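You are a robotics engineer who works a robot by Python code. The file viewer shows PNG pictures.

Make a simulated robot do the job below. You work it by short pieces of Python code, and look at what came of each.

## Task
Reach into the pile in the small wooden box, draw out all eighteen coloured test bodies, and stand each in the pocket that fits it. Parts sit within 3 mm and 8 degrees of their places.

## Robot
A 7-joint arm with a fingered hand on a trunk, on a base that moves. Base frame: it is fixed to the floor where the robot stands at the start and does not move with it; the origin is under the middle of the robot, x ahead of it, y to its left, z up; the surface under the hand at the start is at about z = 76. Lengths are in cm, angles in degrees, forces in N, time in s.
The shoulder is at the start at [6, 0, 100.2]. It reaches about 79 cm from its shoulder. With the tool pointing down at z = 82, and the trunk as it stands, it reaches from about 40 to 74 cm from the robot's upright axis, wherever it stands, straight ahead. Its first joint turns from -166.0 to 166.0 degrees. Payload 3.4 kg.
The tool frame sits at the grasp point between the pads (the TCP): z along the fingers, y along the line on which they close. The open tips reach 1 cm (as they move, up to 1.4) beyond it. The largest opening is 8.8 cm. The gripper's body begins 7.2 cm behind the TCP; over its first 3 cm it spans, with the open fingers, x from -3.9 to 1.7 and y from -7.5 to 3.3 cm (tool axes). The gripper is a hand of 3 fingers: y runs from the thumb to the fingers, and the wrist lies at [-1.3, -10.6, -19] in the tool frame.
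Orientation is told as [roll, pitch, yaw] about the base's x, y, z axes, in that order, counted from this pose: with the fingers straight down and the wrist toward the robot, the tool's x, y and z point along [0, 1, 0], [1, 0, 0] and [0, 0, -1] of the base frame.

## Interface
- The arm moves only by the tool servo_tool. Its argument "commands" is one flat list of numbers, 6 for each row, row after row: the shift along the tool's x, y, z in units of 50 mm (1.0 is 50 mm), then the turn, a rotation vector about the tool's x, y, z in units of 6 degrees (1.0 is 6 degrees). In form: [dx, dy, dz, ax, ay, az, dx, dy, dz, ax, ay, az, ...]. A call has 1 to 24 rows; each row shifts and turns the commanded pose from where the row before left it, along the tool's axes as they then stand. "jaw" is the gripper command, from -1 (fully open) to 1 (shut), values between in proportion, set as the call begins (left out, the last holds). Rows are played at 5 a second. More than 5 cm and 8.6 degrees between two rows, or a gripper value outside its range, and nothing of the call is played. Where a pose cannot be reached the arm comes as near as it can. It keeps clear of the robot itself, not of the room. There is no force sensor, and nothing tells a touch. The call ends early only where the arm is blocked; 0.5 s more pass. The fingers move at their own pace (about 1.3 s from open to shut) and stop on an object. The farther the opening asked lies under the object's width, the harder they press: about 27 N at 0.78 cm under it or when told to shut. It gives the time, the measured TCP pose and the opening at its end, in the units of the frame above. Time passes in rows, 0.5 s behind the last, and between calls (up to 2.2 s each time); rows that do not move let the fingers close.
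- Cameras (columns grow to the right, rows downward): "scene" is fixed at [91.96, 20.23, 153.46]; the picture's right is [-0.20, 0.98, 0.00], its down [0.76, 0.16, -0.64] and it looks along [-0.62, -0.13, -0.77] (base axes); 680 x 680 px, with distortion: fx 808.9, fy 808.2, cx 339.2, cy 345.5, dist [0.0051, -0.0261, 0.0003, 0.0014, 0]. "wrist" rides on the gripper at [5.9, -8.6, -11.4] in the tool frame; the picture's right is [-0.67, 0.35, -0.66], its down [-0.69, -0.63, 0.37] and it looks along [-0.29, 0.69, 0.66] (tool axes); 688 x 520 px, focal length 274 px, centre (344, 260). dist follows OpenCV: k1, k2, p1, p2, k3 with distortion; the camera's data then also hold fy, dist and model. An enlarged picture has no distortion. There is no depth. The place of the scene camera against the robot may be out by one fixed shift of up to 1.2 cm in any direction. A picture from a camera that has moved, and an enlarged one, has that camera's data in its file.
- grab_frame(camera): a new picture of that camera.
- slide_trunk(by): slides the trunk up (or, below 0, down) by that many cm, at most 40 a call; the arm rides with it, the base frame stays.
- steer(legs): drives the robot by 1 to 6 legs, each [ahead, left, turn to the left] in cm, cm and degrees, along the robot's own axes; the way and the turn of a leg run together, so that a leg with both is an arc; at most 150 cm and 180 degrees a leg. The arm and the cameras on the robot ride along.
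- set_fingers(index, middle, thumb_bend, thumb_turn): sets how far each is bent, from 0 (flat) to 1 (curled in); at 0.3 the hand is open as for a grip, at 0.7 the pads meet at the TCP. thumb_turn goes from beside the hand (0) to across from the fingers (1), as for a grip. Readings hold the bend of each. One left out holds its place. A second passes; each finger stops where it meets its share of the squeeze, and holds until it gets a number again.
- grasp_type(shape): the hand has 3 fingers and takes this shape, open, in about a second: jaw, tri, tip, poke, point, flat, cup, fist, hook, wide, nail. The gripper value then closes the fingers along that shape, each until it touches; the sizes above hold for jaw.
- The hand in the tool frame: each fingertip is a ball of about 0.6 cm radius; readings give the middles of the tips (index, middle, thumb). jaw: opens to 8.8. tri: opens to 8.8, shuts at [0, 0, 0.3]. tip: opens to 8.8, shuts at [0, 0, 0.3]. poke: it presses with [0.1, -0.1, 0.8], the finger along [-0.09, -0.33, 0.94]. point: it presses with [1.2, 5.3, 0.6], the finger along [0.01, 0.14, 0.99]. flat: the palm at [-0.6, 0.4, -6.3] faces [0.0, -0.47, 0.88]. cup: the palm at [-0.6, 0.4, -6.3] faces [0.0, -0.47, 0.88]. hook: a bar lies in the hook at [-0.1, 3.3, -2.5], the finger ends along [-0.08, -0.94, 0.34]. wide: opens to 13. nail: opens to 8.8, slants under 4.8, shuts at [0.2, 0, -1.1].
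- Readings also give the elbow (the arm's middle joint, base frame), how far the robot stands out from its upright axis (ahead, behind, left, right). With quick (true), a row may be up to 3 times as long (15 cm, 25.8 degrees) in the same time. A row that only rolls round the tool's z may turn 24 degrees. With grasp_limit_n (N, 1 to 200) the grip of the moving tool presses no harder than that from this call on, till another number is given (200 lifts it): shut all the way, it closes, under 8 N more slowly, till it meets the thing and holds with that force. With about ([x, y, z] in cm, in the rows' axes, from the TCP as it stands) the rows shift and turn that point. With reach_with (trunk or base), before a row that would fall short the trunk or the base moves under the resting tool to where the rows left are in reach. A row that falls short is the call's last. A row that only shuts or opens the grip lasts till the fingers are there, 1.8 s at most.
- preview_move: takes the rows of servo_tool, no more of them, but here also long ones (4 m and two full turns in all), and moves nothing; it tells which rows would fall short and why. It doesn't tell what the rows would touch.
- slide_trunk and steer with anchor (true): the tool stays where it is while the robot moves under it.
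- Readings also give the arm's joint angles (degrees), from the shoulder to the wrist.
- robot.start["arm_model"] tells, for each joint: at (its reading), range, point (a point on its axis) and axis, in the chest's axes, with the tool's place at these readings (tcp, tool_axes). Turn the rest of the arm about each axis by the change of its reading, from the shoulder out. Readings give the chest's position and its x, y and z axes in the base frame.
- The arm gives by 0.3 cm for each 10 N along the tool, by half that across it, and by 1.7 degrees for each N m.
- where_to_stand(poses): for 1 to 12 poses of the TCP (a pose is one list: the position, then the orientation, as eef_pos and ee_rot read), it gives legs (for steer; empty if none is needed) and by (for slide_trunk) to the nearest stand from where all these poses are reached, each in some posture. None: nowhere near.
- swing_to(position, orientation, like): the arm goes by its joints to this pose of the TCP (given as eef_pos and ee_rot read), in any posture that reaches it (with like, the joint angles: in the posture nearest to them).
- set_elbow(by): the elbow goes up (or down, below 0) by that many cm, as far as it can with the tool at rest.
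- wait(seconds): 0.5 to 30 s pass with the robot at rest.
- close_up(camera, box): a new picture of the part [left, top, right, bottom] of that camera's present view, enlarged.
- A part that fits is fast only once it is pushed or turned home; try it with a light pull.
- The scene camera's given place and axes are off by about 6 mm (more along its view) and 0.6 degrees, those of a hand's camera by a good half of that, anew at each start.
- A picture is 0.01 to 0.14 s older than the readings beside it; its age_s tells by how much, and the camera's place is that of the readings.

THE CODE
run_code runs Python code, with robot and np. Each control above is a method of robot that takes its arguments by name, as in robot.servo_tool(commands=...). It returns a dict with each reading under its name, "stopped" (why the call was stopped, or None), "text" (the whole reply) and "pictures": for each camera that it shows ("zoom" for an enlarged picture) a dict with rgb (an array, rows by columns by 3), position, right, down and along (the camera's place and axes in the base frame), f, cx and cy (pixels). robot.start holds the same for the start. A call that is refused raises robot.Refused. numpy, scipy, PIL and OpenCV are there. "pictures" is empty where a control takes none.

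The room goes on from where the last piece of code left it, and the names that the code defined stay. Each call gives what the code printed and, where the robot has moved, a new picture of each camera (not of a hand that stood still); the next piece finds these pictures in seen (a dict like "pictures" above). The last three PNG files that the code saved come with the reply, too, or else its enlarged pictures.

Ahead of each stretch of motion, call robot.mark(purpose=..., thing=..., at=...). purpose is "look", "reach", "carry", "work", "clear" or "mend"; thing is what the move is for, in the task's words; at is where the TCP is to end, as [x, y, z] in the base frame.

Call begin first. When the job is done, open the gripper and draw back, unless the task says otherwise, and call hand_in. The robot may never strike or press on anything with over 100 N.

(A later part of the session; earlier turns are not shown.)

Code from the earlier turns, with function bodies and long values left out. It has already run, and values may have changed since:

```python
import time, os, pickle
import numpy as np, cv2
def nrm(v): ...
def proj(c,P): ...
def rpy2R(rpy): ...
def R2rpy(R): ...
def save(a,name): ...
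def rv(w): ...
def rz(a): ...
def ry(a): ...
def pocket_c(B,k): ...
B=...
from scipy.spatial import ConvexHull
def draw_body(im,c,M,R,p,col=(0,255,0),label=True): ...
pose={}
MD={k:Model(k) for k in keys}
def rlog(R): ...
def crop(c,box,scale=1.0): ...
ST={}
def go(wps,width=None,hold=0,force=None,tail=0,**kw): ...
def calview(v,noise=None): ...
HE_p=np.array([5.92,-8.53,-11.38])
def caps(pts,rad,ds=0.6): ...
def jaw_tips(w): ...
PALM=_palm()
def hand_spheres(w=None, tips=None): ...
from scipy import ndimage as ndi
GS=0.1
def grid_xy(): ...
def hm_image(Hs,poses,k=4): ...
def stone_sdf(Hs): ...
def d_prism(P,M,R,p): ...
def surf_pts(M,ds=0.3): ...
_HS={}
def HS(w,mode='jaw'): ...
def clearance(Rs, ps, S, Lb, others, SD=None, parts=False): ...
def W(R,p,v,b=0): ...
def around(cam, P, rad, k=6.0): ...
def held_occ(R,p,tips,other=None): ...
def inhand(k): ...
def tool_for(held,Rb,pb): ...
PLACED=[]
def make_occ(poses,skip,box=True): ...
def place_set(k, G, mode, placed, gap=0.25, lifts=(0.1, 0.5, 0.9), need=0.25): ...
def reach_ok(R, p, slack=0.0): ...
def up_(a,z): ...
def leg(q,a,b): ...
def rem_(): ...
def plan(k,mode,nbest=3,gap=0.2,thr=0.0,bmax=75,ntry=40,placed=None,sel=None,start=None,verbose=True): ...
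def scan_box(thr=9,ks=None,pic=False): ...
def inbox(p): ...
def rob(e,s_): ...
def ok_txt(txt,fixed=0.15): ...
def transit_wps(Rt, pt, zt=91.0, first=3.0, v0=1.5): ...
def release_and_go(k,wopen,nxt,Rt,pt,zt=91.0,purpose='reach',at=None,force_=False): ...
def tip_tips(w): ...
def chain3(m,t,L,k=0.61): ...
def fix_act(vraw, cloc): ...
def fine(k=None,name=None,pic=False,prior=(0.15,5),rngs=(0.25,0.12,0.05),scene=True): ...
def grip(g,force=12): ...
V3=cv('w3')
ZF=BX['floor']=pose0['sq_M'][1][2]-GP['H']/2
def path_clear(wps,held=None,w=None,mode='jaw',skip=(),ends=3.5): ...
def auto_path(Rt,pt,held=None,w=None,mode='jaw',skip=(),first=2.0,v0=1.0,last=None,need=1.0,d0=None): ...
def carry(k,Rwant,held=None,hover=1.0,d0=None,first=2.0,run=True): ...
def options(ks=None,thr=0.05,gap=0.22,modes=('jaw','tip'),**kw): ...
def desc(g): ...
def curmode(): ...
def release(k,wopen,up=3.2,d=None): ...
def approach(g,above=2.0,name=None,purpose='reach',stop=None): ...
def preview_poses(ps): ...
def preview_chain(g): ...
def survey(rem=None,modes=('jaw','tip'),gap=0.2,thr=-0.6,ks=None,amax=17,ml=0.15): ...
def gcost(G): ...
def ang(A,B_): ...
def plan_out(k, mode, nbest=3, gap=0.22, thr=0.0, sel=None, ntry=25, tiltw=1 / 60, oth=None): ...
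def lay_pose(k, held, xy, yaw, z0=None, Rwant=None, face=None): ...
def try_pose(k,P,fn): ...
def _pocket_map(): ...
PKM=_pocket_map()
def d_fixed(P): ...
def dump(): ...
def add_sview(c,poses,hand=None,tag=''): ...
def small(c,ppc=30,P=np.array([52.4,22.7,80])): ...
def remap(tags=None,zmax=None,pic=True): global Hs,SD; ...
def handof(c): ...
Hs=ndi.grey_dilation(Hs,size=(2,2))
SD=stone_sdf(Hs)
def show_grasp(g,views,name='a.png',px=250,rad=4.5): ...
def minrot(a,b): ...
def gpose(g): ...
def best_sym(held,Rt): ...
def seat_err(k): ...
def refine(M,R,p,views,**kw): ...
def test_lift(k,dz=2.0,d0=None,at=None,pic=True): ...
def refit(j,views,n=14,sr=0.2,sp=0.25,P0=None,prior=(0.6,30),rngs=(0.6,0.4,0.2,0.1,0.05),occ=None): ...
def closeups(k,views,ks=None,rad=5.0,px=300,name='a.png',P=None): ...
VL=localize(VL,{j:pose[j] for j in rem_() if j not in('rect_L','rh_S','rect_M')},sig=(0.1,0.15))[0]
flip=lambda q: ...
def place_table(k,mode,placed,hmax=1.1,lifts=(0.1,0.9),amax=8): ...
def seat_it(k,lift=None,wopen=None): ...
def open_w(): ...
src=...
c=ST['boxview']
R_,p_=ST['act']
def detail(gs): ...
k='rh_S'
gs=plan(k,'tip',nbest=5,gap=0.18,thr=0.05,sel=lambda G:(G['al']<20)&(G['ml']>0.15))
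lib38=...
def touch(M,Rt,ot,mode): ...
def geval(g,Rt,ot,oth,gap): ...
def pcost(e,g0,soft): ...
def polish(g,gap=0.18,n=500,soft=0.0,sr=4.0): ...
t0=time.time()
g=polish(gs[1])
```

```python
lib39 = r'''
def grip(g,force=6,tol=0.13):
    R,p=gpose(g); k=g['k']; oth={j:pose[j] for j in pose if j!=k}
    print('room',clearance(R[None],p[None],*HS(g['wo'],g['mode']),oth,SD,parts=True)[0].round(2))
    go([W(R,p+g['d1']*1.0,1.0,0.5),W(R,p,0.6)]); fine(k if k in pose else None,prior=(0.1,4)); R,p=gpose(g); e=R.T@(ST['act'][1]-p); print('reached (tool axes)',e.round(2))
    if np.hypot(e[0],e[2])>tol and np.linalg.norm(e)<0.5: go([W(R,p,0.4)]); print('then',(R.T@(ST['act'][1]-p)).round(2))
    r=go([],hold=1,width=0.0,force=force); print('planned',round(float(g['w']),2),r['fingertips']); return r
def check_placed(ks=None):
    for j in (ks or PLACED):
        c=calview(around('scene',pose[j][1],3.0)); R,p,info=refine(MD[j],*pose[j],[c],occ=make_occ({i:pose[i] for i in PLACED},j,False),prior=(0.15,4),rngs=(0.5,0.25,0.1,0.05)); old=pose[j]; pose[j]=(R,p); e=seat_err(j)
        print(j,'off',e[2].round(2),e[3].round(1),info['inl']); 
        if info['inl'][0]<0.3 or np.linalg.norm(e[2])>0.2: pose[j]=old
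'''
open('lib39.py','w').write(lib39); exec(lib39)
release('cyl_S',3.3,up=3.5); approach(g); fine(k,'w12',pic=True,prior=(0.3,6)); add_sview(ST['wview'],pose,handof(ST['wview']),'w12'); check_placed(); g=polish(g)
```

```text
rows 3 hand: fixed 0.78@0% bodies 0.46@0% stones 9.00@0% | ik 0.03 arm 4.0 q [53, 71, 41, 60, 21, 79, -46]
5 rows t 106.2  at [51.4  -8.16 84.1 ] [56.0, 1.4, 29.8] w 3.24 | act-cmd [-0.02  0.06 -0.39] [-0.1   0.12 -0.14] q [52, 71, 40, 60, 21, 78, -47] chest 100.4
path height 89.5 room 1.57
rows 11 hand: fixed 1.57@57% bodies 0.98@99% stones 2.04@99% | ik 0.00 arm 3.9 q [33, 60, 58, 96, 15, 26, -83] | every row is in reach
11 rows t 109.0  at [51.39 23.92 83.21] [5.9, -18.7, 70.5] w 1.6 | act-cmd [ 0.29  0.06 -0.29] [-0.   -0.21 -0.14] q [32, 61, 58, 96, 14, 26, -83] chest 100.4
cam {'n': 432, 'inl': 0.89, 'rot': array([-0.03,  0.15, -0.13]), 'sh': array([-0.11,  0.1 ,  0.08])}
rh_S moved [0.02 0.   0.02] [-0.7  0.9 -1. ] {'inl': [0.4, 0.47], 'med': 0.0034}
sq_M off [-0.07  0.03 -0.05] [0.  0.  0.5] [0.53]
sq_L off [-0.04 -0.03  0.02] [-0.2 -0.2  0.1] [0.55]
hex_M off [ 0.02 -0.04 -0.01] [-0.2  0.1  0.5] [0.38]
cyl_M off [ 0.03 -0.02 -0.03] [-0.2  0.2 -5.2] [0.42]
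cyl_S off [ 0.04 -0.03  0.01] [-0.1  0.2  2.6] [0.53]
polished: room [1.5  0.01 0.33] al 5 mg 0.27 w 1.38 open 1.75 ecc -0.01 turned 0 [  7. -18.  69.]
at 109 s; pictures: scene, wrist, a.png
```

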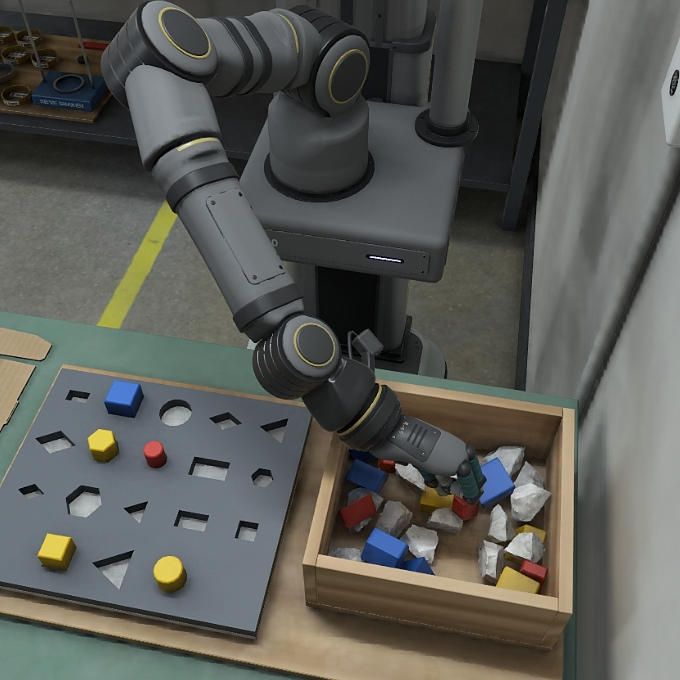

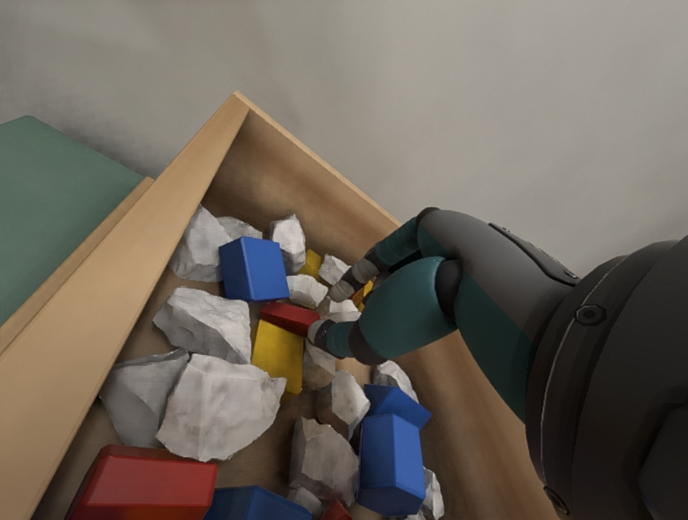

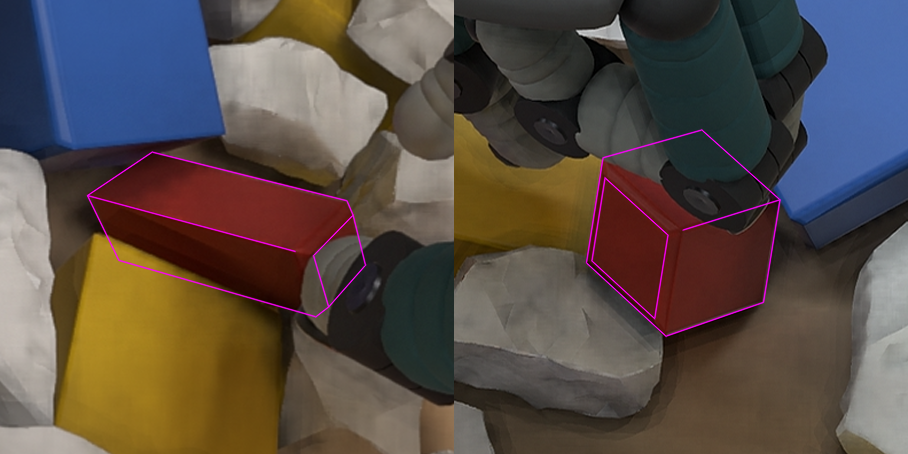

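```python
lib40 = r'''
def out_dir(k,dist=2.0):
    R,p=pose[k]; Pk=surf_pts(MD[k],0.4)@R.T+p; Ra,pa=ST['act']; S,Lb=hand_spheres(tips=ST['r']['fingertips']); oth={j:pose[j] for j in pose if j!=k}; best=[]
    for tl in (0,15,30,45,60):
        for az in (range(0,360,30) if tl else [0]):
            d=rz(az)@ry(tl)@np.array([0,0,1.]); ts=np.array([0.4,0.8,1.3,dist]); Ps=np.vstack([np.outer(ts,d),dist*d+[0,0,1],dist*d+[0,0,2]])
            cb=clearance(np.array([np.eye(3)]*len(Ps)),Ps,np.c_[Pk,np.zeros(len(Pk))],np.zeros(len(Pk),int),oth,SD,parts=True).min(0); ch=clearance(np.array([Ra]*len(Ps)),pa+Ps,S,Lb,oth,SD,parts=True).min(0)
            best.append((min(cb[0],0.1)*2+min(cb[1],0.1)+min(cb[2],0.1)*0.4+min(ch[0],0.2)*2+min(ch[1:].min(),0.1)-tl/900,d,cb,ch))
    b=max(best,key=lambda b:b[0]); print('draw out along',b[1].round(2),b[2].round(2),b[3].round(2)); return b[1]
'''
open('lib40.py','w').write(lib40); exec(lib40)
r=grip(g,6); d0=out_dir(k); held=test_lift(k,2.0,d0)
```

```text
room [1.5  0.01 0.33]
3 rows t 110.0  at [51.31 24.36 81.41] [6.6, -17.7, 69.6] w 1.65 | act-cmd [ 0.18  0.01 -0.05] [ 0.03 -0.31  0.18] q [30, 63, 56, 94, 14, 24, -83] chest 100.41
cam {'n': 349, 'inl': 0.84, 'rot': array([ 0.06,  0.18, -0.16]), 'sh': array([0.02, 0.  , 0.06])}
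rh_S moved [ 0.02  0.03 -0.03] [0.4 0.3 0.8] {'inl': [0.44, 0.25], 'med': 0.0046}
reached (tool axes) [-0.01 -0.09 -0.31]
1 rows t 110.9  at [51.31 24.5  81.47] [7.2, -17.8, 69.8] w 1.56 | act-cmd [ 0.16 -0.05  0.27] [-0.12 -0.08 -0.11] q [30, 63, 56, 93, 14, 25, -82] chest 100.43
then [ 0.04  0.02 -0.26]
1 rows t 111.9  at [51.28 24.6  81.26] [7.2, -17.8, 70.0] w 1.14 | act-cmd [0.13 0.06 0.06] [-0.05 -0.15  0.13] q [30, 63, 56, 93, 14, 25, -82] chest 100.42
planned 1.38 [[-0.01, 1.22, 0.37], [-0.69, -0.29, -4.41], [0.02, -1.12, 0.13]]
draw out along [ 0.25 -0.43  0.87] [0.36 0.02 0.08] [1.75 0.59 0.45]
cam {'n': 306, 'inl': 0.84, 'rot': array([ 0.17,  0.24, -0.18]), 'sh': array([ 0.09, -0.01,  0.02])}
rh_S moved [ 0.08  0.12 -0.01] [ 1.9 -0.2  6.7] {'inl': [0.46, 0.22], 'med': 0.0047}
3 rows t 113.0  at [51.81 23.77 82.72] [7.2, -17.8, 70.1] w 1.1 | act-cmd [ 0.16  0.09 -0.21] [-0.07 -0.13  0.06] q [31, 61, 57, 93, 14, 28, -82] chest 100.45
[[0.04, 1.18, 0.4], [-0.73, -0.3, -4.64], [-0.05, -1.29, 0.21]]
cam {'n': 443, 'inl': 0.88, 'rot': array([ 0.04,  0.13, -0.1 ]), 'sh': array([ 0.01, -0.07,  0.02])}
rh_S moved [-0.03 -0.17 -0.08] [-1.   0.8 -1.3] {'inl': [0.38, 0.29], 'med': 0.0047}
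slip [-0.02 -0.13  0.06] [ 1.  -0.2  1.4]
at 113 s; pictures: scene, wrist, a.png
```

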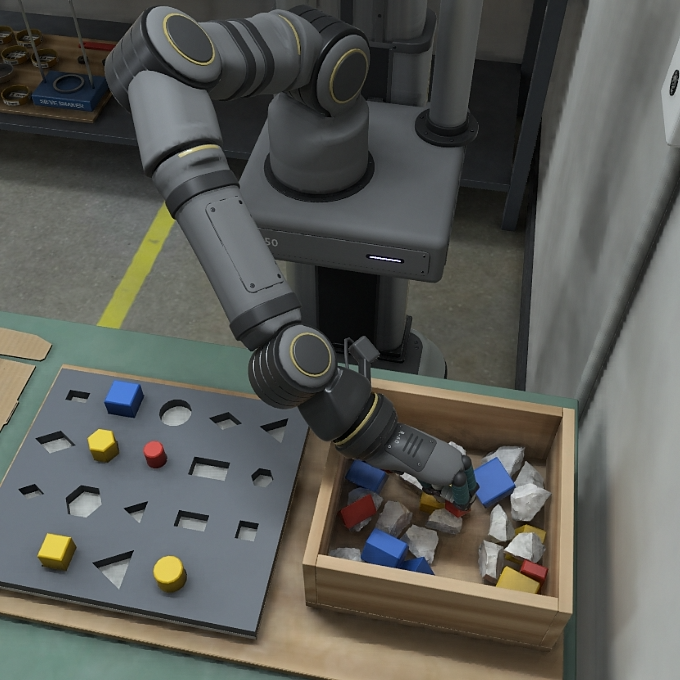

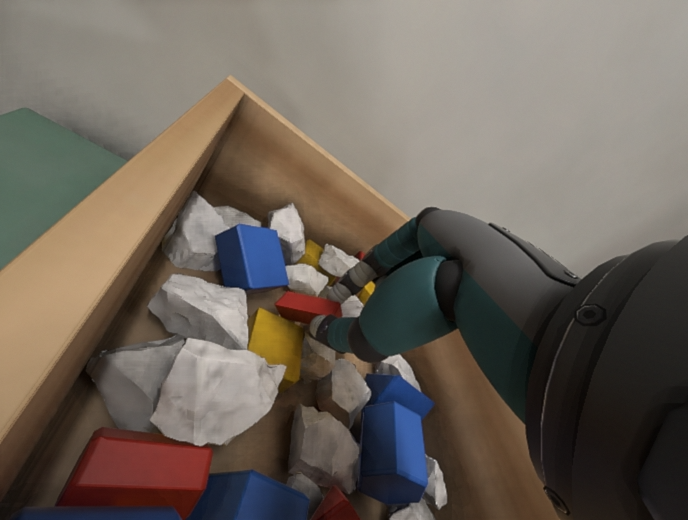

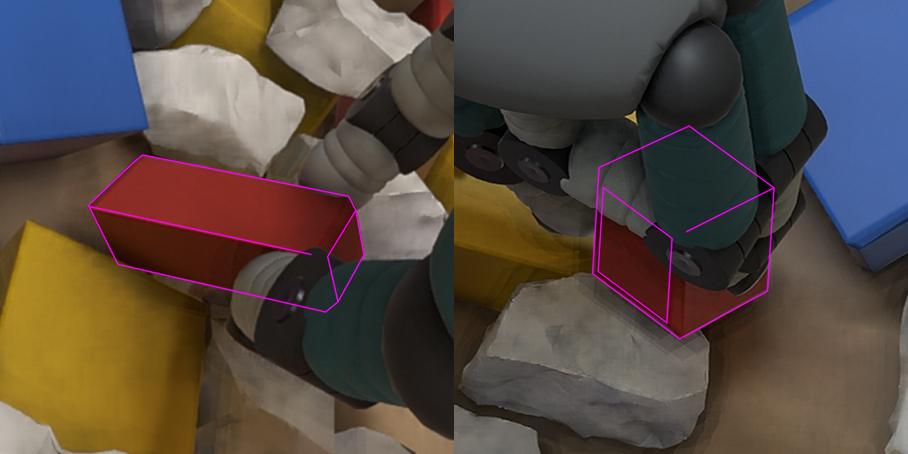

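```python
lib41 = r'''
def hand_spheres(w=None,tips=None):
    t=jaw_tips(w) if tips is None else np.array(tips,float); S=[];Lb=[]; N=[]
    for i,(m,L) in enumerate((((0.88,2.48,-6.75),(4.05,2.3,1.3)),((-0.93,2.77,-6.76),(4.05,2.48,1.41)))):
        ch=chain3(m,t[i],L); c=caps(ch,[0.8,0.82,0.72,0.6]); S.append(c); Lb+=[3]*(len(c)-2)+[i,i]; d=nrm(ch[3]-ch[2]); N.append(np.r_[t[i]+0.42*np.array([0,d[2],-d[1]])+0.15*d,0.33])
    h=-t[2,1]; ip=t[2]+[0,np.interp(h,[0.7,2.72,5.02],[-1.05,-0.68,0.5]),np.interp(h,[0.7,2.72,5.02],[-1.65,-1.8,-1.75])]
    mc=np.array([0,np.interp(h,[0.7,2.72,5.02],[-3.0,-3.6,-3.62]),-4.3])
    c=caps([mc,ip,t[2]],[0.95,0.82,0.6],0.62); S.append(c); Lb+=[3]*(len(c)-2)+[2,2]; d=nrm(t[2]-ip); N.append(np.r_[t[2]+0.44*np.array([0,-d[2],d[1]])+0.18*d,0.33])
    return np.vstack(S+[N,PALM]),np.array(Lb+[3]*3+[4]*len(PALM))
def tip_tips(w):
    h=w/2+0.6; return np.array([[0.02,h,0.3],[-0.8,-0.33,-3.85],[0.0,-h-0.02,0.21]])
'''
open('lib41.py','w').write(lib41); exec(lib41); _HS.clear()
carry(k,g['Rp'],held,first=1.0);
```

```text
path height 92.5 room 1.09
rows 20 hand: fixed 2.59@0% bodies 1.42@0% stones 1.04@0% | body (after 4 cm): [1.1  3.84 3.97] | ik 0.01 arm 3.9 q [-15, 57, -28, 72, -43, 50, 52] | every row is in reach
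20 rows t 117.6  at [ 58.09 -18.73  83.62] [-42.1, -3.3, -37.9] w 1.19 | act-cmd [ 0.03 -0.07 -0.32] [-0.11  0.1   0.03] q [-16, 58, -30, 72, -41, 50, 51] chest 100.45
[[-0.06, 1.21, 0.38], [-0.69, -0.31, -4.55], [0.15, -1.27, 0.22]]
cam {'n': 159, 'inl': 0.96, 'rot': array([-0.02,  0.17, -0.07]), 'sh': array([0.01, 0.05, 0.07])} body {'inl': [0.74, 0.0], 'med': 0.001}
off seat [array([-0.13, -0.02,  2.34]), array([ 1.48,  0.2 , -1.11])]
at 118 s; pictures: scene, wrist, a.png
```

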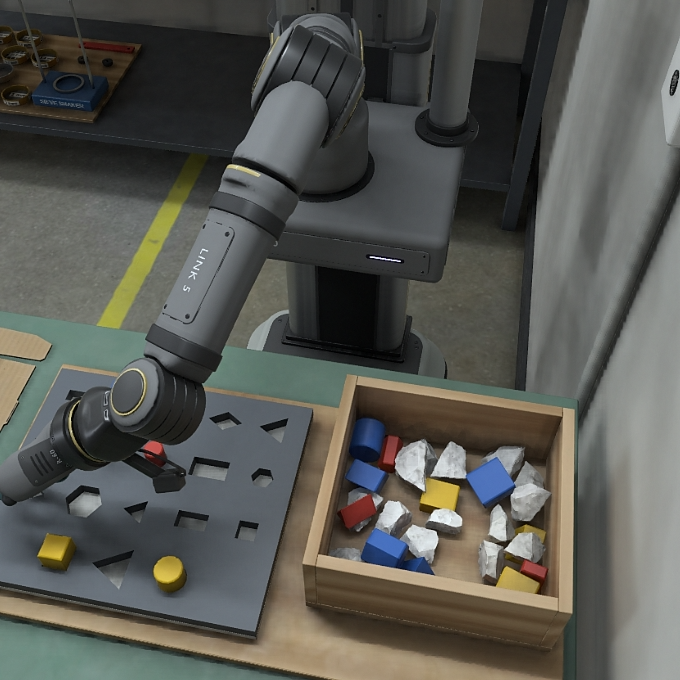

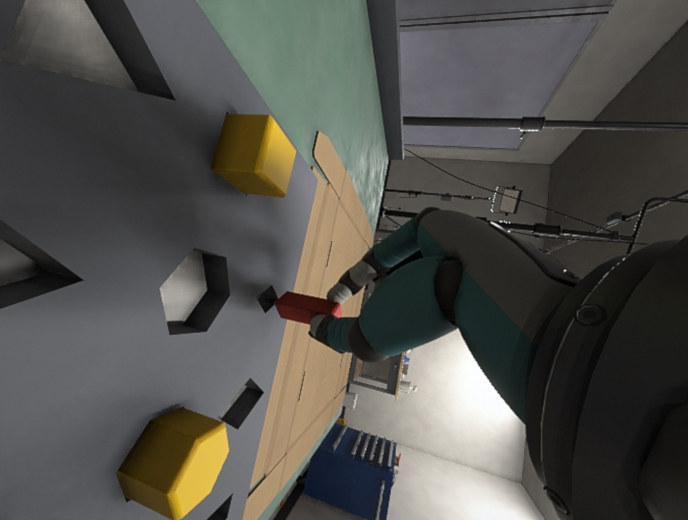

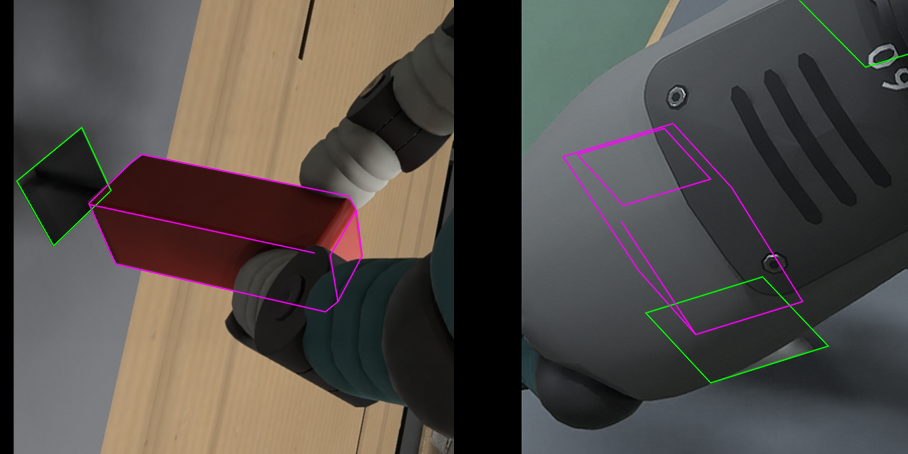

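```python
lib42 = r'''
def blend_held(k,held,sg=0.04):
    cz=ST['views'][0]; Rt_,pt_,_=handof(cz); Rn,pn=pose[k]; h2=(k,Rt_.T@Rn,Rt_.T@(pn-pt_)); rayd=nrm(h2[2]-HE_p); d=h2[2]-held[2]; a=d@rayd
    print('in-hand change',d.round(2),'along the ray %.2f'%a,np.degrees(rlog(h2[1]@held[1].T)).round(1))
    R,p,info=refine(MD[k],Rn,pn-Rt_@rayd*a*0.6,list(ST['views']),occ=held_occ(Rt_,pt_,ST['r']['fingertips']),prior=(0.02,4),rngs=(0.08,0.05)); pose[k]=(R,p); print(info,[x.round(2) for x in seat_err(k)[2:]]); return a
'''
open('lib42.py','w').write(lib42); exec(lib42)
a=blend_held(k,held); assert abs(a)<0.25
seat_it(k); c=scan_box(pic=True)
```

```text
in-hand change [ 0.02 -0.02 -0.  ] along the ray -0.02 [1.5 1.2 0.3]
{'inl': [0.74, 0.0], 'med': 0.0009} [array([-0.13, -0.03,  2.33]), array([ 1.59,  0.2 , -1.11])]
lift 0.1 room 1.09
error before [-0.13 -0.03  2.33] [ 1.6  0.2 -1.1]
4 rows t 118.8  at [ 58.17 -18.6   81.56] [-43.2, -4.4, -36.8] w 1.2 | act-cmd [-0.   -0.03 -0.14] [-0.12  0.01 -0.07] q [-17, 61, -31, 72, -42, 48, 55] chest 100.45
cam {'n': 147, 'inl': 0.94, 'rot': array([-0.06,  0.16, -0.11]), 'sh': array([ 0.06,  0.14, -0.04])} body {'inl': [0.38, 0.0], 'med': 0.001}
left [-0.01  0.08  0.2 ] [-1.9  0.8 -0.7]
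IN 6
moved: [('rect_L', 0.03), ('tri_L', 0.03), ('sq_S', 'hidden?')]
at 119 s; pictures: scene, wrist, b.png
```

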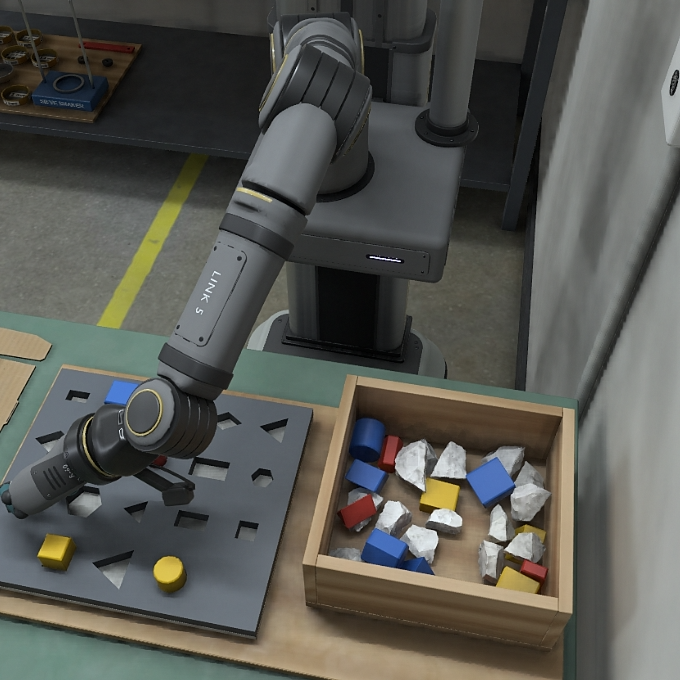

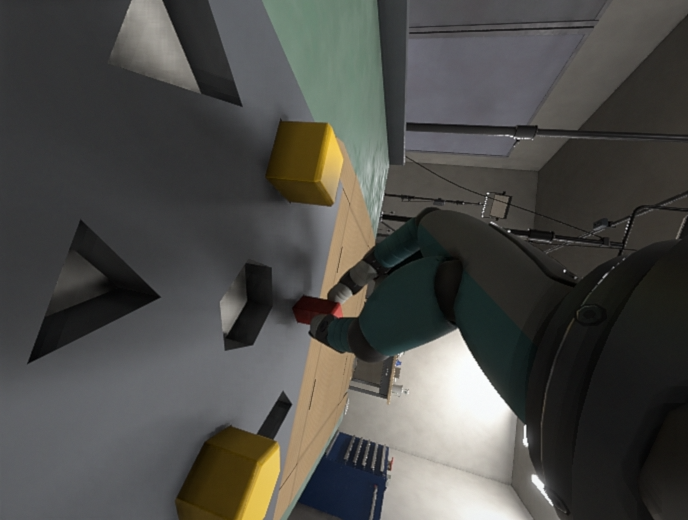

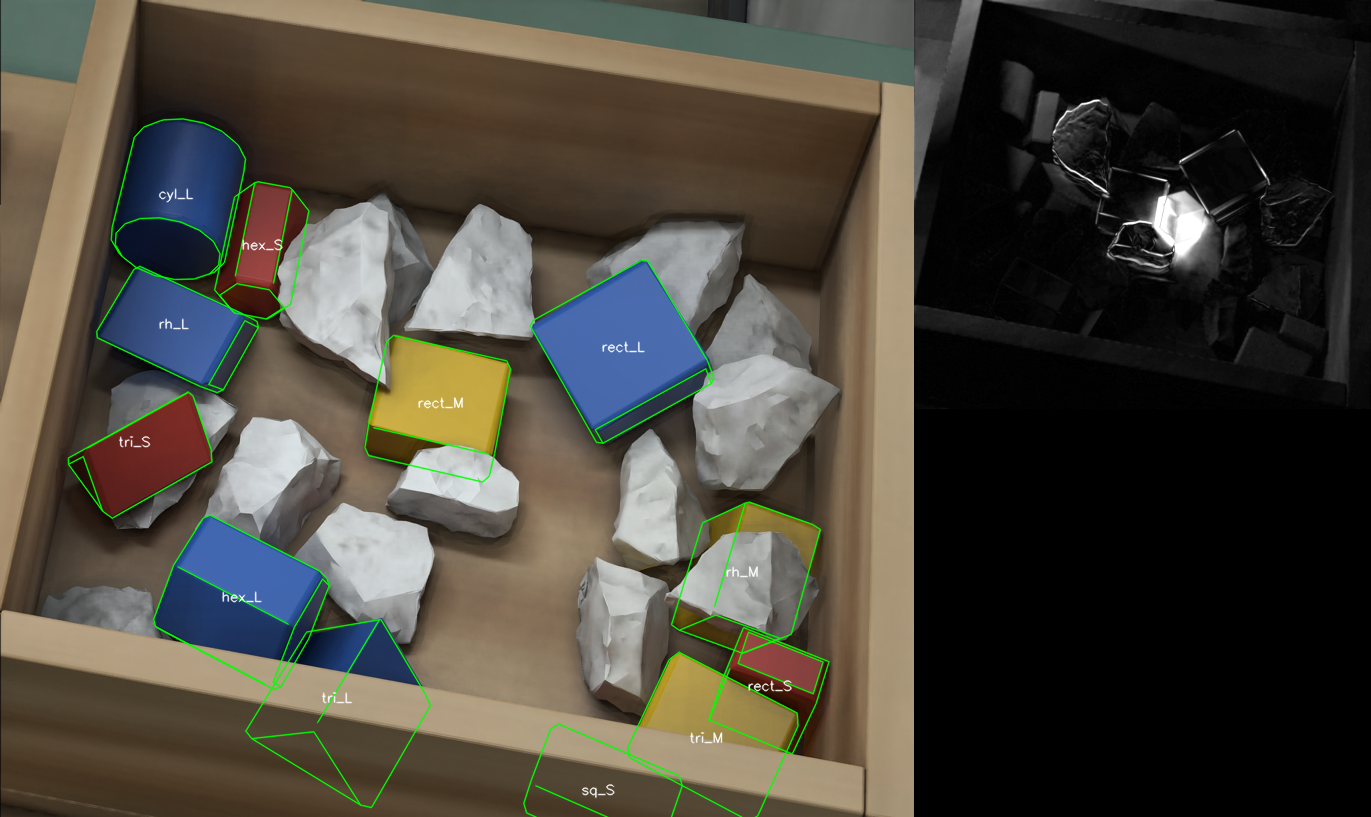

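```python
lib43 = r'''
def remap_part(tags,region,zcap=82.9,pic=True):
    global Hs,SD
    old=Hs.copy(); remap(tags,np.full(grid_xy().shape[:2],zcap),pic=False); Hs=np.where(region,ndi.grey_dilation(Hs,size=(2,2)),old); SD=stone_sdf(Hs)
    if pic: save(hm_image(Hs,{j:pose[j] for j in rem_() if inbox(pose[j][1])},3),'c.png')
'''
open('lib43.py','w').write(lib43); exec(lib43)
P=grid_xy(); X,Y=P[...,0],P[...,1]
vl=ST['wview']; pl=dict(pose); pl['rh_S']=(handof(vl)[0]@held[1],handof(vl)[0]@held[2]+handof(vl)[1]); add_sview(vl,pl,handof(vl),'w13'); add_sview(c,pose,None,'s2')
remap_part(['w12','w13','s2'],((X>50.5)&(X<57.3)&(Y>15.9)&(Y<26))|((X>44)&(X<50.6)&(Y>17.3)&(Y<21.6)),82.3)
refit('rect_L',[c,vl],n=0,prior=(0.1,3),rngs=(0.15,0.05))
RES=survey(thr=-0.5,amax=19)
```

```text
rect_L [47.62 27.5  80.2 ] moved [-0.02  0.05 -0.03] 2 {'inl': [0.8, 0.54], 'med': 0.0034} lowest 0.03
tri_S   |jaw 45:  -   60:  -   75:  -   90:  -   end:  -   |tip 45:  -   60:  -   75:  -   90:  -   end:-0.49 
rect_L  |jaw 45:  -   60:-0.32 75: 0.05 90: 0.05 end:-0.49 |tip 45:  -   60:-0.10 75: 0.10 90: 0.10 end:-0.28 
hex_L   |jaw 45:  -   60:  -   75:  -   90:  -   end:-0.14 |tip 45:  -   60:  -   75:  -   90:  -   end: 0.00 
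rh_L    |jaw 45:  -   60:  -   75:  -   90:  -   end:  -   |tip 45:  -   60:  -   75:  -   90:  -   end:  -   {'hex_S': -0.19}
rect_M  |jaw 45:  -   60:  -   75:  -   90:  -   end:  -   |tip 45:  -   60:  -   75:  -   90:  -   end:  -   
tri_L   |jaw 45:  -   60:  -   75:  -   90:  -   end:  -   |tip 45:  -   60:  -   75:  -   90:  -   end:  -   {'hex_L': -0.26}
tri_M   |jaw 45:  -   60:  -   75:  -   90:  -   end:  -   |tip 45:  -   60:  -   75:  -   90:  -   end:  -   
rect_S  |jaw 45:  -   60:  -   75:  -   90:  -   end:  -   |tip 45:-0.34 60:-0.34 75:-0.34 90:-0.34 end:  -   
rh_M    |jaw 45:  -   60:  -   75:  -   90:  -   end:  -   |tip 45:  -   60:  -   75:  -   90:  -   end:  -   
cyl_L   |jaw 45:  -   60:  -   75:  -   90:  -   end:  -   |tip 45:  -   60:  -   75:  -   90:  -   end:  -   
sq_S    |jaw 45:  -   60:  -   75:  -   90:  -   end:  -   |tip 45:  -   60:  -   75:  -   90:  -   end:  -   {'tri_M': -0.19}
hex_S   |jaw 45:  -   60:  -   75:  -   90:  -   end:  -   |tip 45:  -   60:  -   75:  -   90:  -   end:  -   {'cyl_L': -0.16}
at 119 s; pictures: c.png
```

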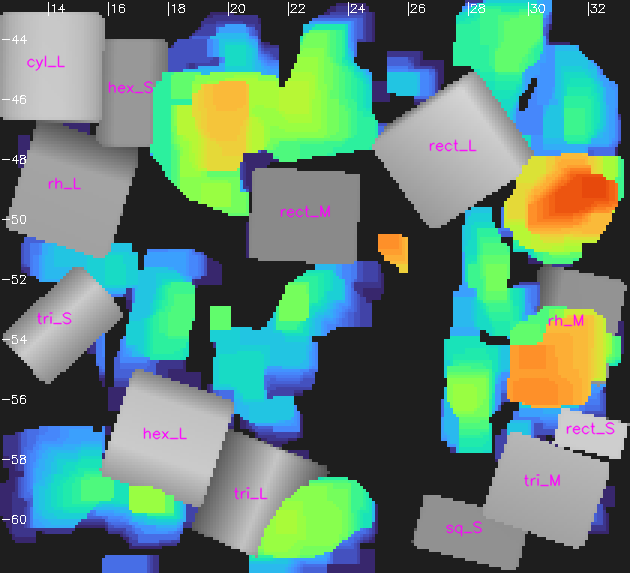

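```python
lib44 = r'''
def move_stone(region,d,rot=0.0,dz=0.0):
    global Hs,SD
    st=np.where(region,Hs,ZF).astype(np.float32); ij=np.argwhere(st>ZF+0.3).mean(0); M=cv2.getRotationMatrix2D((ij[1],ij[0]),rot,1.0); M[:,2]+=[d[1]/GS,d[0]/GS]
    new=cv2.warpAffine(st,M,st.shape[::-1],flags=cv2.INTER_NEAREST,borderValue=float(ZF)); new=np.where(new>ZF+0.05,np.maximum(new+dz,ZF),ZF)
    Hs=np.maximum(np.where(region,ZF,Hs),new); SD=stone_sdf(Hs)
def stone_overlay(c,im=None):
    # dots on the map's upper surface, to compare with a picture
    im=c['rgb'].copy() if im is None else im; P=grid_xy(); P[...,2]=Hs; m=np.zeros(Hs.shape,bool); m[::3,::3]=True; m&=Hs>ZF+0.4
    for u,z in zip(proj(c,P[m]),Hs[m]):
        col=cv2.applyColorMap(np.uint8([[np.clip((z-ZF)/5*255,0,255)]]),cv2.COLORMAP_TURBO)[0,0,::-1]; cv2.circle(im,(int(u[0]),int(u[1])),1,[int(v) for v in col],-1)
    return im
def show_box(c,name='b.png',scale=0.6):
    cc=crop(c,(0,0,*c['rgb'].shape[1::-1]),scale); im=stone_overlay(cc)
    for j in rem_(): draw_body(im,cc,MD[j],*pose[j])
    save(im,name)
'''
open('lib44.py','w').write(lib44); exec(lib44)
Hs=pickle.load(open('state.pkl','rb'))['Hs'].copy()
move_stone((X>51.2)&(X<55.6)&(Y>16.3)&(Y<19.2),(-0.1,0.6)); move_stone((X>51.4)&(X<54.0)&(Y>21.4)&(Y<25.5),(0.15,-0.05))
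show_box(c)
k='rect_L'; SOFT[0]=0.1
gs=plan(k,'tip',nbest=4,gap=0.18,thr=0.0,sel=lambda G:(G['al']<16)&(G['ml']>0.2)); detail(gs); SOFT[0]=0
```

```text
rect_L tip cost 3.24 cl 0.07 al 11 mg 1.25/0.41 beta -65 h 2.20 w 3.88 lift 0.9 pick [ 17  14 -54] place [-65   0  98] turn 66 168 lim 51 2
rect_L tip cost 3.60 cl 0.19 al 11 mg 1.65/0.41 beta 75 h 1.80 w 3.88 lift 0.9 pick [ -7 -14 126] place [ 75   0 -82] turn 170 168 lim 36 7
   parts [ 0.7  -0.03  0.78] off 0.30 [-56.  39. -20.  96. -21.  37. 119.] [  87.   81.   64.  118. -162.  -18.  -14.]
   parts [0.75 0.09 0.68] off 0.30 [   9.   69.   47.   65.    8.   68. -114.] [   1.   52.   12.  130. -142.   84. -106.]
at 119 s; pictures: b.png
```

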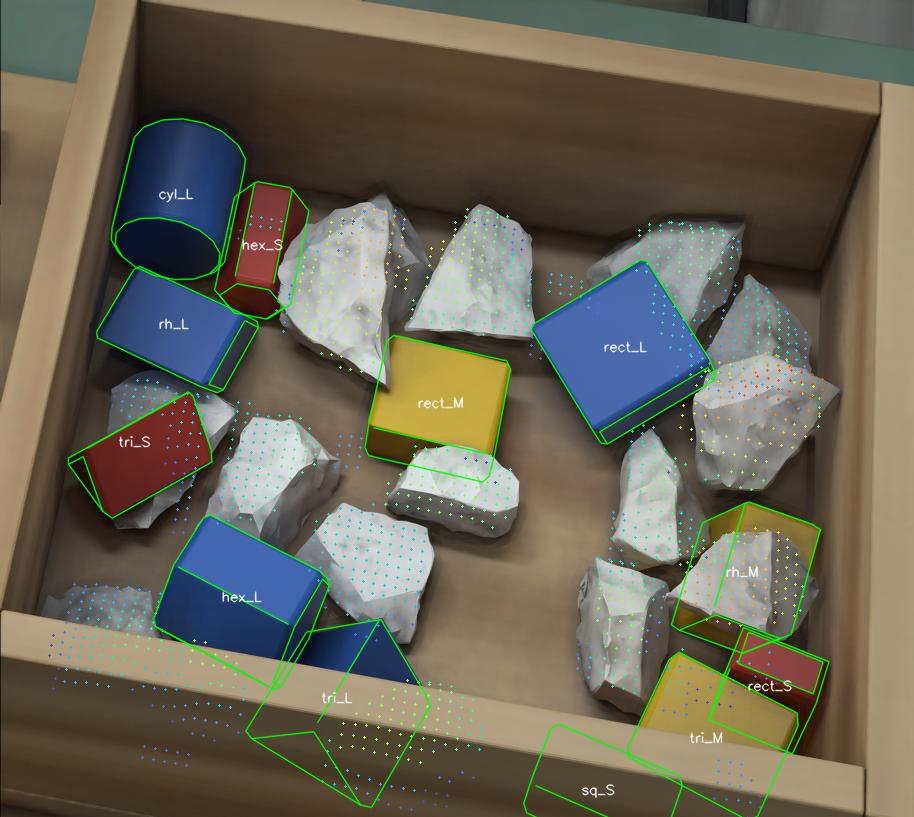

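```python
lib45 = r'''
def places(g,verbose=True):
    k=g['k']; up=1 if g['Rt'][2,2]<0 else -1
    G={'Rt':g['Rt'][None],'ot':g['ot'][None],'w':np.array([g['w']]),'up':np.array([up])}
    R,p,lift=place_set(k,G,g['mode'],{j:pose[j] for j in PLACED},lifts=(0.1,0.3,0.5,0.7,0.9),need=0.2); out=[]; l1=leg(ST['q'],ST['act'],(g['R'],g['p']))
    for j in np.where(lift[0]<2)[0]:
        l2=leg(l1[0],(g['R'],g['p']),(R[0,j],p[0,j]))
        if l2[1]<0.15 and l2[2]>0.5:
            out.append(dict(g,Rp=R[0,j],pp=p[0,j],lift=lift[0,j],q1=l1[0],q2=l2[0],turn=l2[5]))
    out.sort(key=lambda o:o['turn']/100+o['lift'])
    if verbose:
        for o in out[:3]: print('   place',R2rpy(o['Rp']).round(),'lift',o['lift'],'turn %.0f'%o['turn'],'ik %.2f'%l1[1],o['q1'].round(),o['q2'].round())
    return out
'''
open('lib45.py','w').write(lib45); exec(lib45)
Hs[(X>44)&(X<46.2)&(Y>25)&(Y<27.2)]=ZF; Hs[(X>52)&(X<53.6)&(Y>19.5)&(Y<20.5)]=ZF; SD=stone_sdf(Hs)
SOFT[0]=0.35; gs=plan(k,'tip',nbest=6,gap=0.15,thr=0.0,sel=lambda G:(G['al']<16)&(G['ml']>0.1)); SOFT[0]=0
PG=[]
for g in gs:
    e=polish(g); PG+=places(e)[:1]
```

```text
rect_L tip cost 2.22 cl 0.03 al 1 mg 1.65/0.44 beta -55 h 1.80 w 3.84 lift 0.5 pick [ 27  22 -55] place [-55   0  91] turn 79 168 lim 41 2
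rect_L tip cost 2.24 cl 0.32 al 11 mg 1.25/0.41 beta -65 h 2.20 w 3.88 lift 0.9 pick [ 17  14 -54] place [-65   0  98] turn 66 168 lim 51 2
rect_L tip cost 2.65 cl 0.35 al 10 mg 1.65/0.56 beta 75 h 1.80 w 3.88 lift 0.9 pick [ -7 -14 126] place [ 75   0 -82] turn 170 168 lim 36 7
polished: room [0.53 0.31 0.47] al 5 mg 0.52 w 3.83 open 4.75 ecc 0.29 turned 16 [ 12.  18. -53.]
polished: room [0.44 0.3  0.36] al 5 mg 0.51 w 3.83 open 4.35 ecc 0.09 turned 8 [ 11.  18. -52.]
polished: room [0.55 0.32 0.31] al 6 mg 0.51 w 3.85 open 4.25 ecc -0.02 turned 5 [ -4. -18. 126.]
at 119 s; pictures: none, as the robot has not moved
```

```python
SOFT[0]=0.5; gs=plan_out('rect_M','tip',4,gap=0.15,thr=0.0); SOFT[0]=0; detail(gs)
PG=[polish(g) for g in gs[:3]]
sp=dict(pose); pose.pop('rect_M'); gs2=plan('rect_L','tip',nbest=3,gap=0.2,thr=0.0,sel=lambda G:(G['al']<16)&(G['ml']>0.2)); detail(gs2); pose.update(sp)
if PG: show_grasp(PG[0],[c,vl,V3],rad=4)
```

```text
rect_M tip cost -0.33 cl 0.36 al 0 cv 0 mg 0.39/1.00 beta 999 h 0.00 w 3.61 lift 0.0 pick [ 0  0 87] place 
rect_M tip cost 0.06 cl 0.43 al 0 cv 0 mg 0.31/1.00 beta 999 h 0.00 w 3.61 lift 0.0 pick [15  0 87] place 
rect_M tip cost 0.46 cl 0.26 al 0 cv 0 mg 0.42/1.00 beta 999 h 0.00 w 3.61 lift 0.0 pick [30  0 87] place 
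rect_M tip cost 0.76 cl 0.11 al 0 cv 0 mg 0.44/1.00 beta 999 h 0.00 w 3.61 lift 0.0 pick [-15   0  87] place 
   parts [ 0.39  0.47 -0.19] off 0.95 [ 10.  52.  35.  84.  14.  41. -86.] [0.]
   parts [ 0.43  0.73 -0.1 ] off 1.08 [  5.  62.  32.  64.  13.  61. -77.] [0.]
   parts [ 0.41  0.65 -0.29] off 0.75 [ -2.  77.  30.  38.  14.  83. -68.] [0.]
   parts [ 0.36  0.15 -0.44] off 0.90 [ 17.  48.  43.  99.   8.  20. -91.] [0.]
polished: room [0.34 0.42 0.29] al 1 mg 0.52 w 3.58 open 5.70 ecc 0.89 turned 2 [-2. -1. 86.]
polished: room [ 0.38  0.65 -0.05] al 1 mg 0.39 w 3.58 open 3.95 ecc -0.01 turned 1 [15. -1. 87.]
polished: room [ 0.38  0.67 -0.09] al 3 mg 0.44 w 3.58 open 3.95 ecc -0.01 turned 1 [30. -0. 88.]
rect_L tip cost 0.45 cl 0.42 al 1 mg 1.25/0.74 beta -60 h 1.40 w 3.84 lift 0.1 pick [ 22  22 -55] place [-60   0  91] turn 74 168 lim 44 2
rect_L tip cost 2.13 cl 0.43 al 11 mg 0.90/0.41 beta 75 h 1.05 w 3.88 lift 0.1 pick [ -7 -14 126] place [ 75   0 -82] turn 170 168 lim 35 7
   parts [0.42 3.3  0.46] off 0.30 [-53.  34. -18. 103. -16.  28. 118.] [  87.   78.   67.  124. -162.   -7.   -4.]
   parts [0.74 4.58 0.38] off 0.30 [  10.   67.   46.   68.    9.   67. -115.] [   1.   50.   12.  131. -142.   84. -107.]
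at 119 s; pictures: a.png
```

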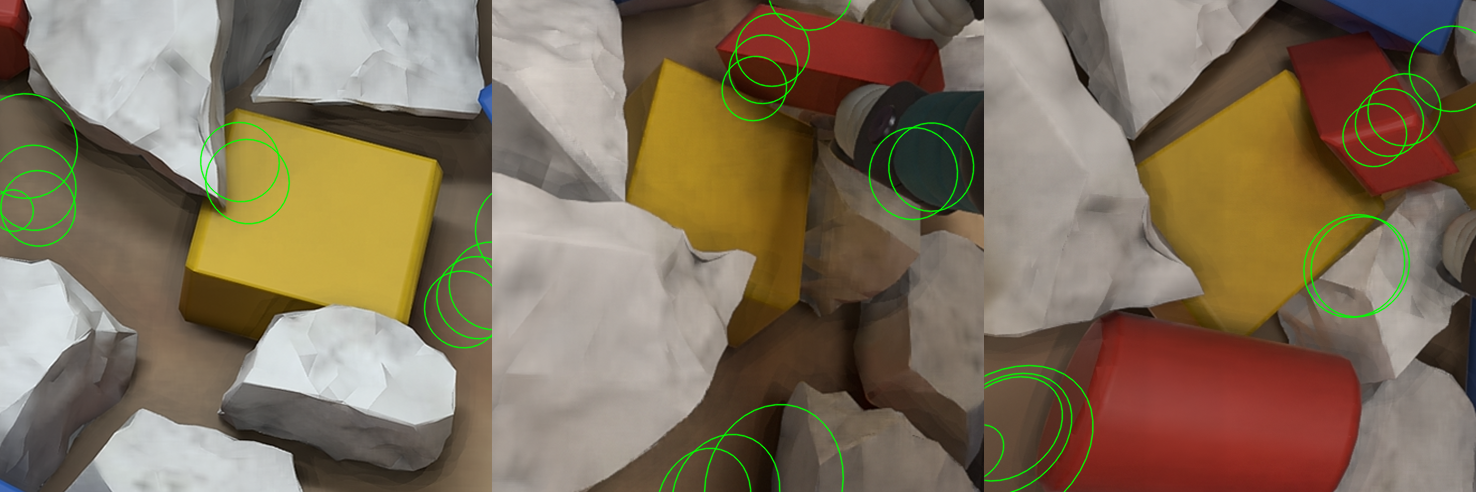

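```python
src=open('lib38.py').read().replace("    S2=HS(round(w,1)","    tc=(jaw_tips(0) if g['mode']=='jaw' else tip_tips(0)).copy(); tc[[0,1,2] if g['mode']=='jaw' else [0,2],1]=[x[0] for x in ct]\n    if abs(yf+yt)>0.2: c=np.minimum(c,clearance(R[None],p[None],*hand_spheres(tips=tc),oth,SD,parts=True)[0])\n    S2=HS(round(w,1)").replace("abs(e['ecc'])*0.6","abs(e['ecc'])*0.6+max(abs(e['ecc'])-0.35,0)*5")
open('lib38.py','w').write(src); exec(src)
lib46 = r'''
def support(k,P):
    # how far the middle is inside the hull of what rests on the board
    M=MD[k]; V=surf_pts(M,0.2)@P[0].T+P[1]; V=V[V[:,2]<B['o'][2]+0.03]
    if len(V)<3: return -1
    H=ConvexHull(V[:,:2]+np.random.RandomState(0).randn(len(V),2)*1e-4); g=np.stack(np.meshgrid(np.arange(V[:,0].min(),V[:,0].max(),0.1),np.arange(V[:,1].min(),V[:,1].max(),0.1)),-1).reshape(-1,2)
    g=g[(g@H.equations[:,:2].T+H.equations[:,2]<0.01).all(1)]; b=(np.c_[g,np.full(len(g),B['o'][2])]-B['o'])@rz(B['yaw'])
    on=(np.abs(b[:,0])<12.7)&(np.abs(b[:,1])<14.9); di=np.ones(len(b)); di[on]=PKM[np.round((b[on,0]+13)/0.05).astype(int),np.round((b[on,1]+15.2)/0.05).astype(int)]; g=g[on&(di==0)]
    if len(g)<10: return -1
    H=ConvexHull(g+np.random.RandomState(0).randn(*g.shape)*1e-4); return -(H.equations[:,:2]@P[1][:2]+H.equations[:,2]).max()
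def find_lay(g,spots,yaws,mode='tip',n=4,sel=None,minsup=0.35,face=None,thr=0.15,held=None,start=None):
    k=g['k']; held=held or (k,g['Rt'].T,-g['Rt'].T@g['ot']); out=[]; placed={j:pose[j] for j in PLACED}; start=start or (g['q1'],(g['R'],g['p']))
    for xy in spots:
        for yaw in yaws:
            for ywant in (yaw,yaw-180,yaw+180):
                if abs(ywant)>140: continue
                P=lay_pose(k,held,np.array(xy,float),yaw,Rwant=rpy2R([0,0,ywant]),face=face); T=tool_for(held,*P)
                if support(k,P)<minsup or not reach_ok(T[0][None],T[1][None])[0]: continue
                Pk=surf_pts(MD[k],0.5)@P[0].T+P[1]
                if min(d_prism(Pk,MD[j],*placed[j]).min() for j in placed)<0.5 or clearance(T[0][None],T[1][None],*HS(round(g['w']+0.7,1),g['mode']),placed,None)[0]<0.15: continue
                l=leg(start[0],start[1],T)
                if l[1]>0.15 or l[2]<0.5: continue
                o=try_pose(k,P,lambda:plan(k,mode,nbest=1,gap=0.25,thr=thr,start=(l[0],T),verbose=False,ntry=8,bmax=60,sel=sel or (lambda G:(G['al']<13)&(G['ml']>0.25))))
                if o: out.append((o[0]['cost']+l[5]/200+np.linalg.norm(np.array(xy)-pocket_c(B,k)[:2])/40,P,T,o[0],xy,yaw))
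    out.sort(key=lambda o:o[0])
    for o in out[:n]: print(np.round(o[4],1),o[5],'lay',R2rpy(o[2][0]).round(),'total %.2f'%o[0],end=' '); desc(o[3]); print('     ',o[3]['q1'].round(),o[3]['q2'].round())
    return out
'''
open('lib46.py','w').write(lib46); exec(lib46)
k='rect_M'; g=PG[1]; t0=time.time()
LAY=find_lay(g,[(54.7,1.1),(60.9,4.0),(48.5,1.1),(54.7,-4.0)],[0,30,60,90,120,150]); print(time.time()-t0)
```

```text
[54.7  1.1] 90 lay [15. -1. 90.] total -0.24 rect_M tip cost -0.35 cl 0.51 al 0 cv 0 mg 1.25/0.54 beta -40 h 1.40 w 3.07 lift 0.1 pick [50  0  0] place [-40   0  91]
      [ 52.  55.  38. 101.  63.  31. -70.] [  58.   57.   52.  100.   22.   25. -152.]
[48.5  1.1] 90 lay [15. -1. 90.] total -0.10 rect_M tip cost -0.35 cl 0.51 al 0 cv 0 mg 1.25/0.54 beta -40 h 1.40 w 3.07 lift 0.1 pick [50  0  0] place [-40   0  91]
      [ 56.  45.  33. 116.  77.  36. -85.] [  54.   54.   47.  100.   34.   27. -160.]
[48.5  1.1] 120 lay [ 15.  -1. 120.] total -0.03 rect_M tip cost -0.43 cl 0.51 al 0 cv 0 mg 1.25/0.54 beta -40 h 1.40 w 3.07 lift 0.1 pick [50  0 30] place [-40   0  91]
      [ 43.  56.  25.  88.  43.  61. -67.] [  55.   55.   48.  100.   30.   26. -158.]
[54.7  1.1] 60 lay [15. -1. 60.] total -0.02 rect_M tip cost -0.26 cl 0.51 al 0 cv 0 mg 0.90/0.54 beta -40 h 1.05 w 3.07 lift 0.1 pick [ 50   0 -30] place [-40   0  91]
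      [  41.   40.   28.  123.  146.   33. -121.] [  51.   50.   42.  100.   42.   29. -166.]
16.1886990070343
at 119 s; pictures: none, as the robot has not moved
```

```python
release('rh_S',2.4,up=3.5); approach(g); fine(k,'w14',pic=True,prior=(0.2,4)); add_sview(ST['wview'],pose,handof(ST['wview']),'w14'); check_placed(['rh_S']); g=polish(g)
show_grasp(g,[ST['wview'],c],'b.png',rad=3.5,px=200)
```

```text
rows 3 hand: fixed 1.37@0% bodies 2.68@11% stones 9.00@0% | ik 0.01 arm 3.9 q [-17, 56, -31, 73, -42, 50, 52]
5 rows t 121.4  at [ 58.16 -18.34  85.04] [-43.2, -4.4, -36.8] w 2.53 | act-cmd [-0.01  0.22 -0.16] [-0.08 -0.04 -0.11] q [-17, 56, -31, 73, -42, 49, 52] chest 100.45
path height 89.5 room 1.18
rows 20 hand: fixed 1.18@58% bodies 1.08@99% stones 0.50@99% | ik 0.01 arm 3.8 q [9, 61, 38, 66, 8, 61, -74] | every row is in reach
20 rows t 126.0  at [51.07 22.31 81.43] [14.7, -1.1, 87.2] w 3.89 | act-cmd [ 0.1   0.09 -0.31] [ 0.16 -0.18  0.07] q [9, 62, 38, 66, 8, 61, -74] chest 100.45
cam {'n': 415, 'inl': 0.95, 'rot': array([0.03, 0.27, 0.  ]), 'sh': array([ 0.06, -0.02,  0.06])}
rect_M moved [ 0.01 -0.02  0.04] [-0.5  0.6 -1.8] {'inl': [0.52, 0.1], 'med': 0.004}
rh_S off [-0.02  0.07 -0.02] [-0.1  0.1 -1.5] [0.52]
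polished: room [ 0.39  0.75 -0.07] al 2 mg 0.35 w 3.58 open 3.95 ecc -0.01 turned 1 [15. -1. 86.]
at 126 s; pictures: scene, wrist, a.png, b.png
```

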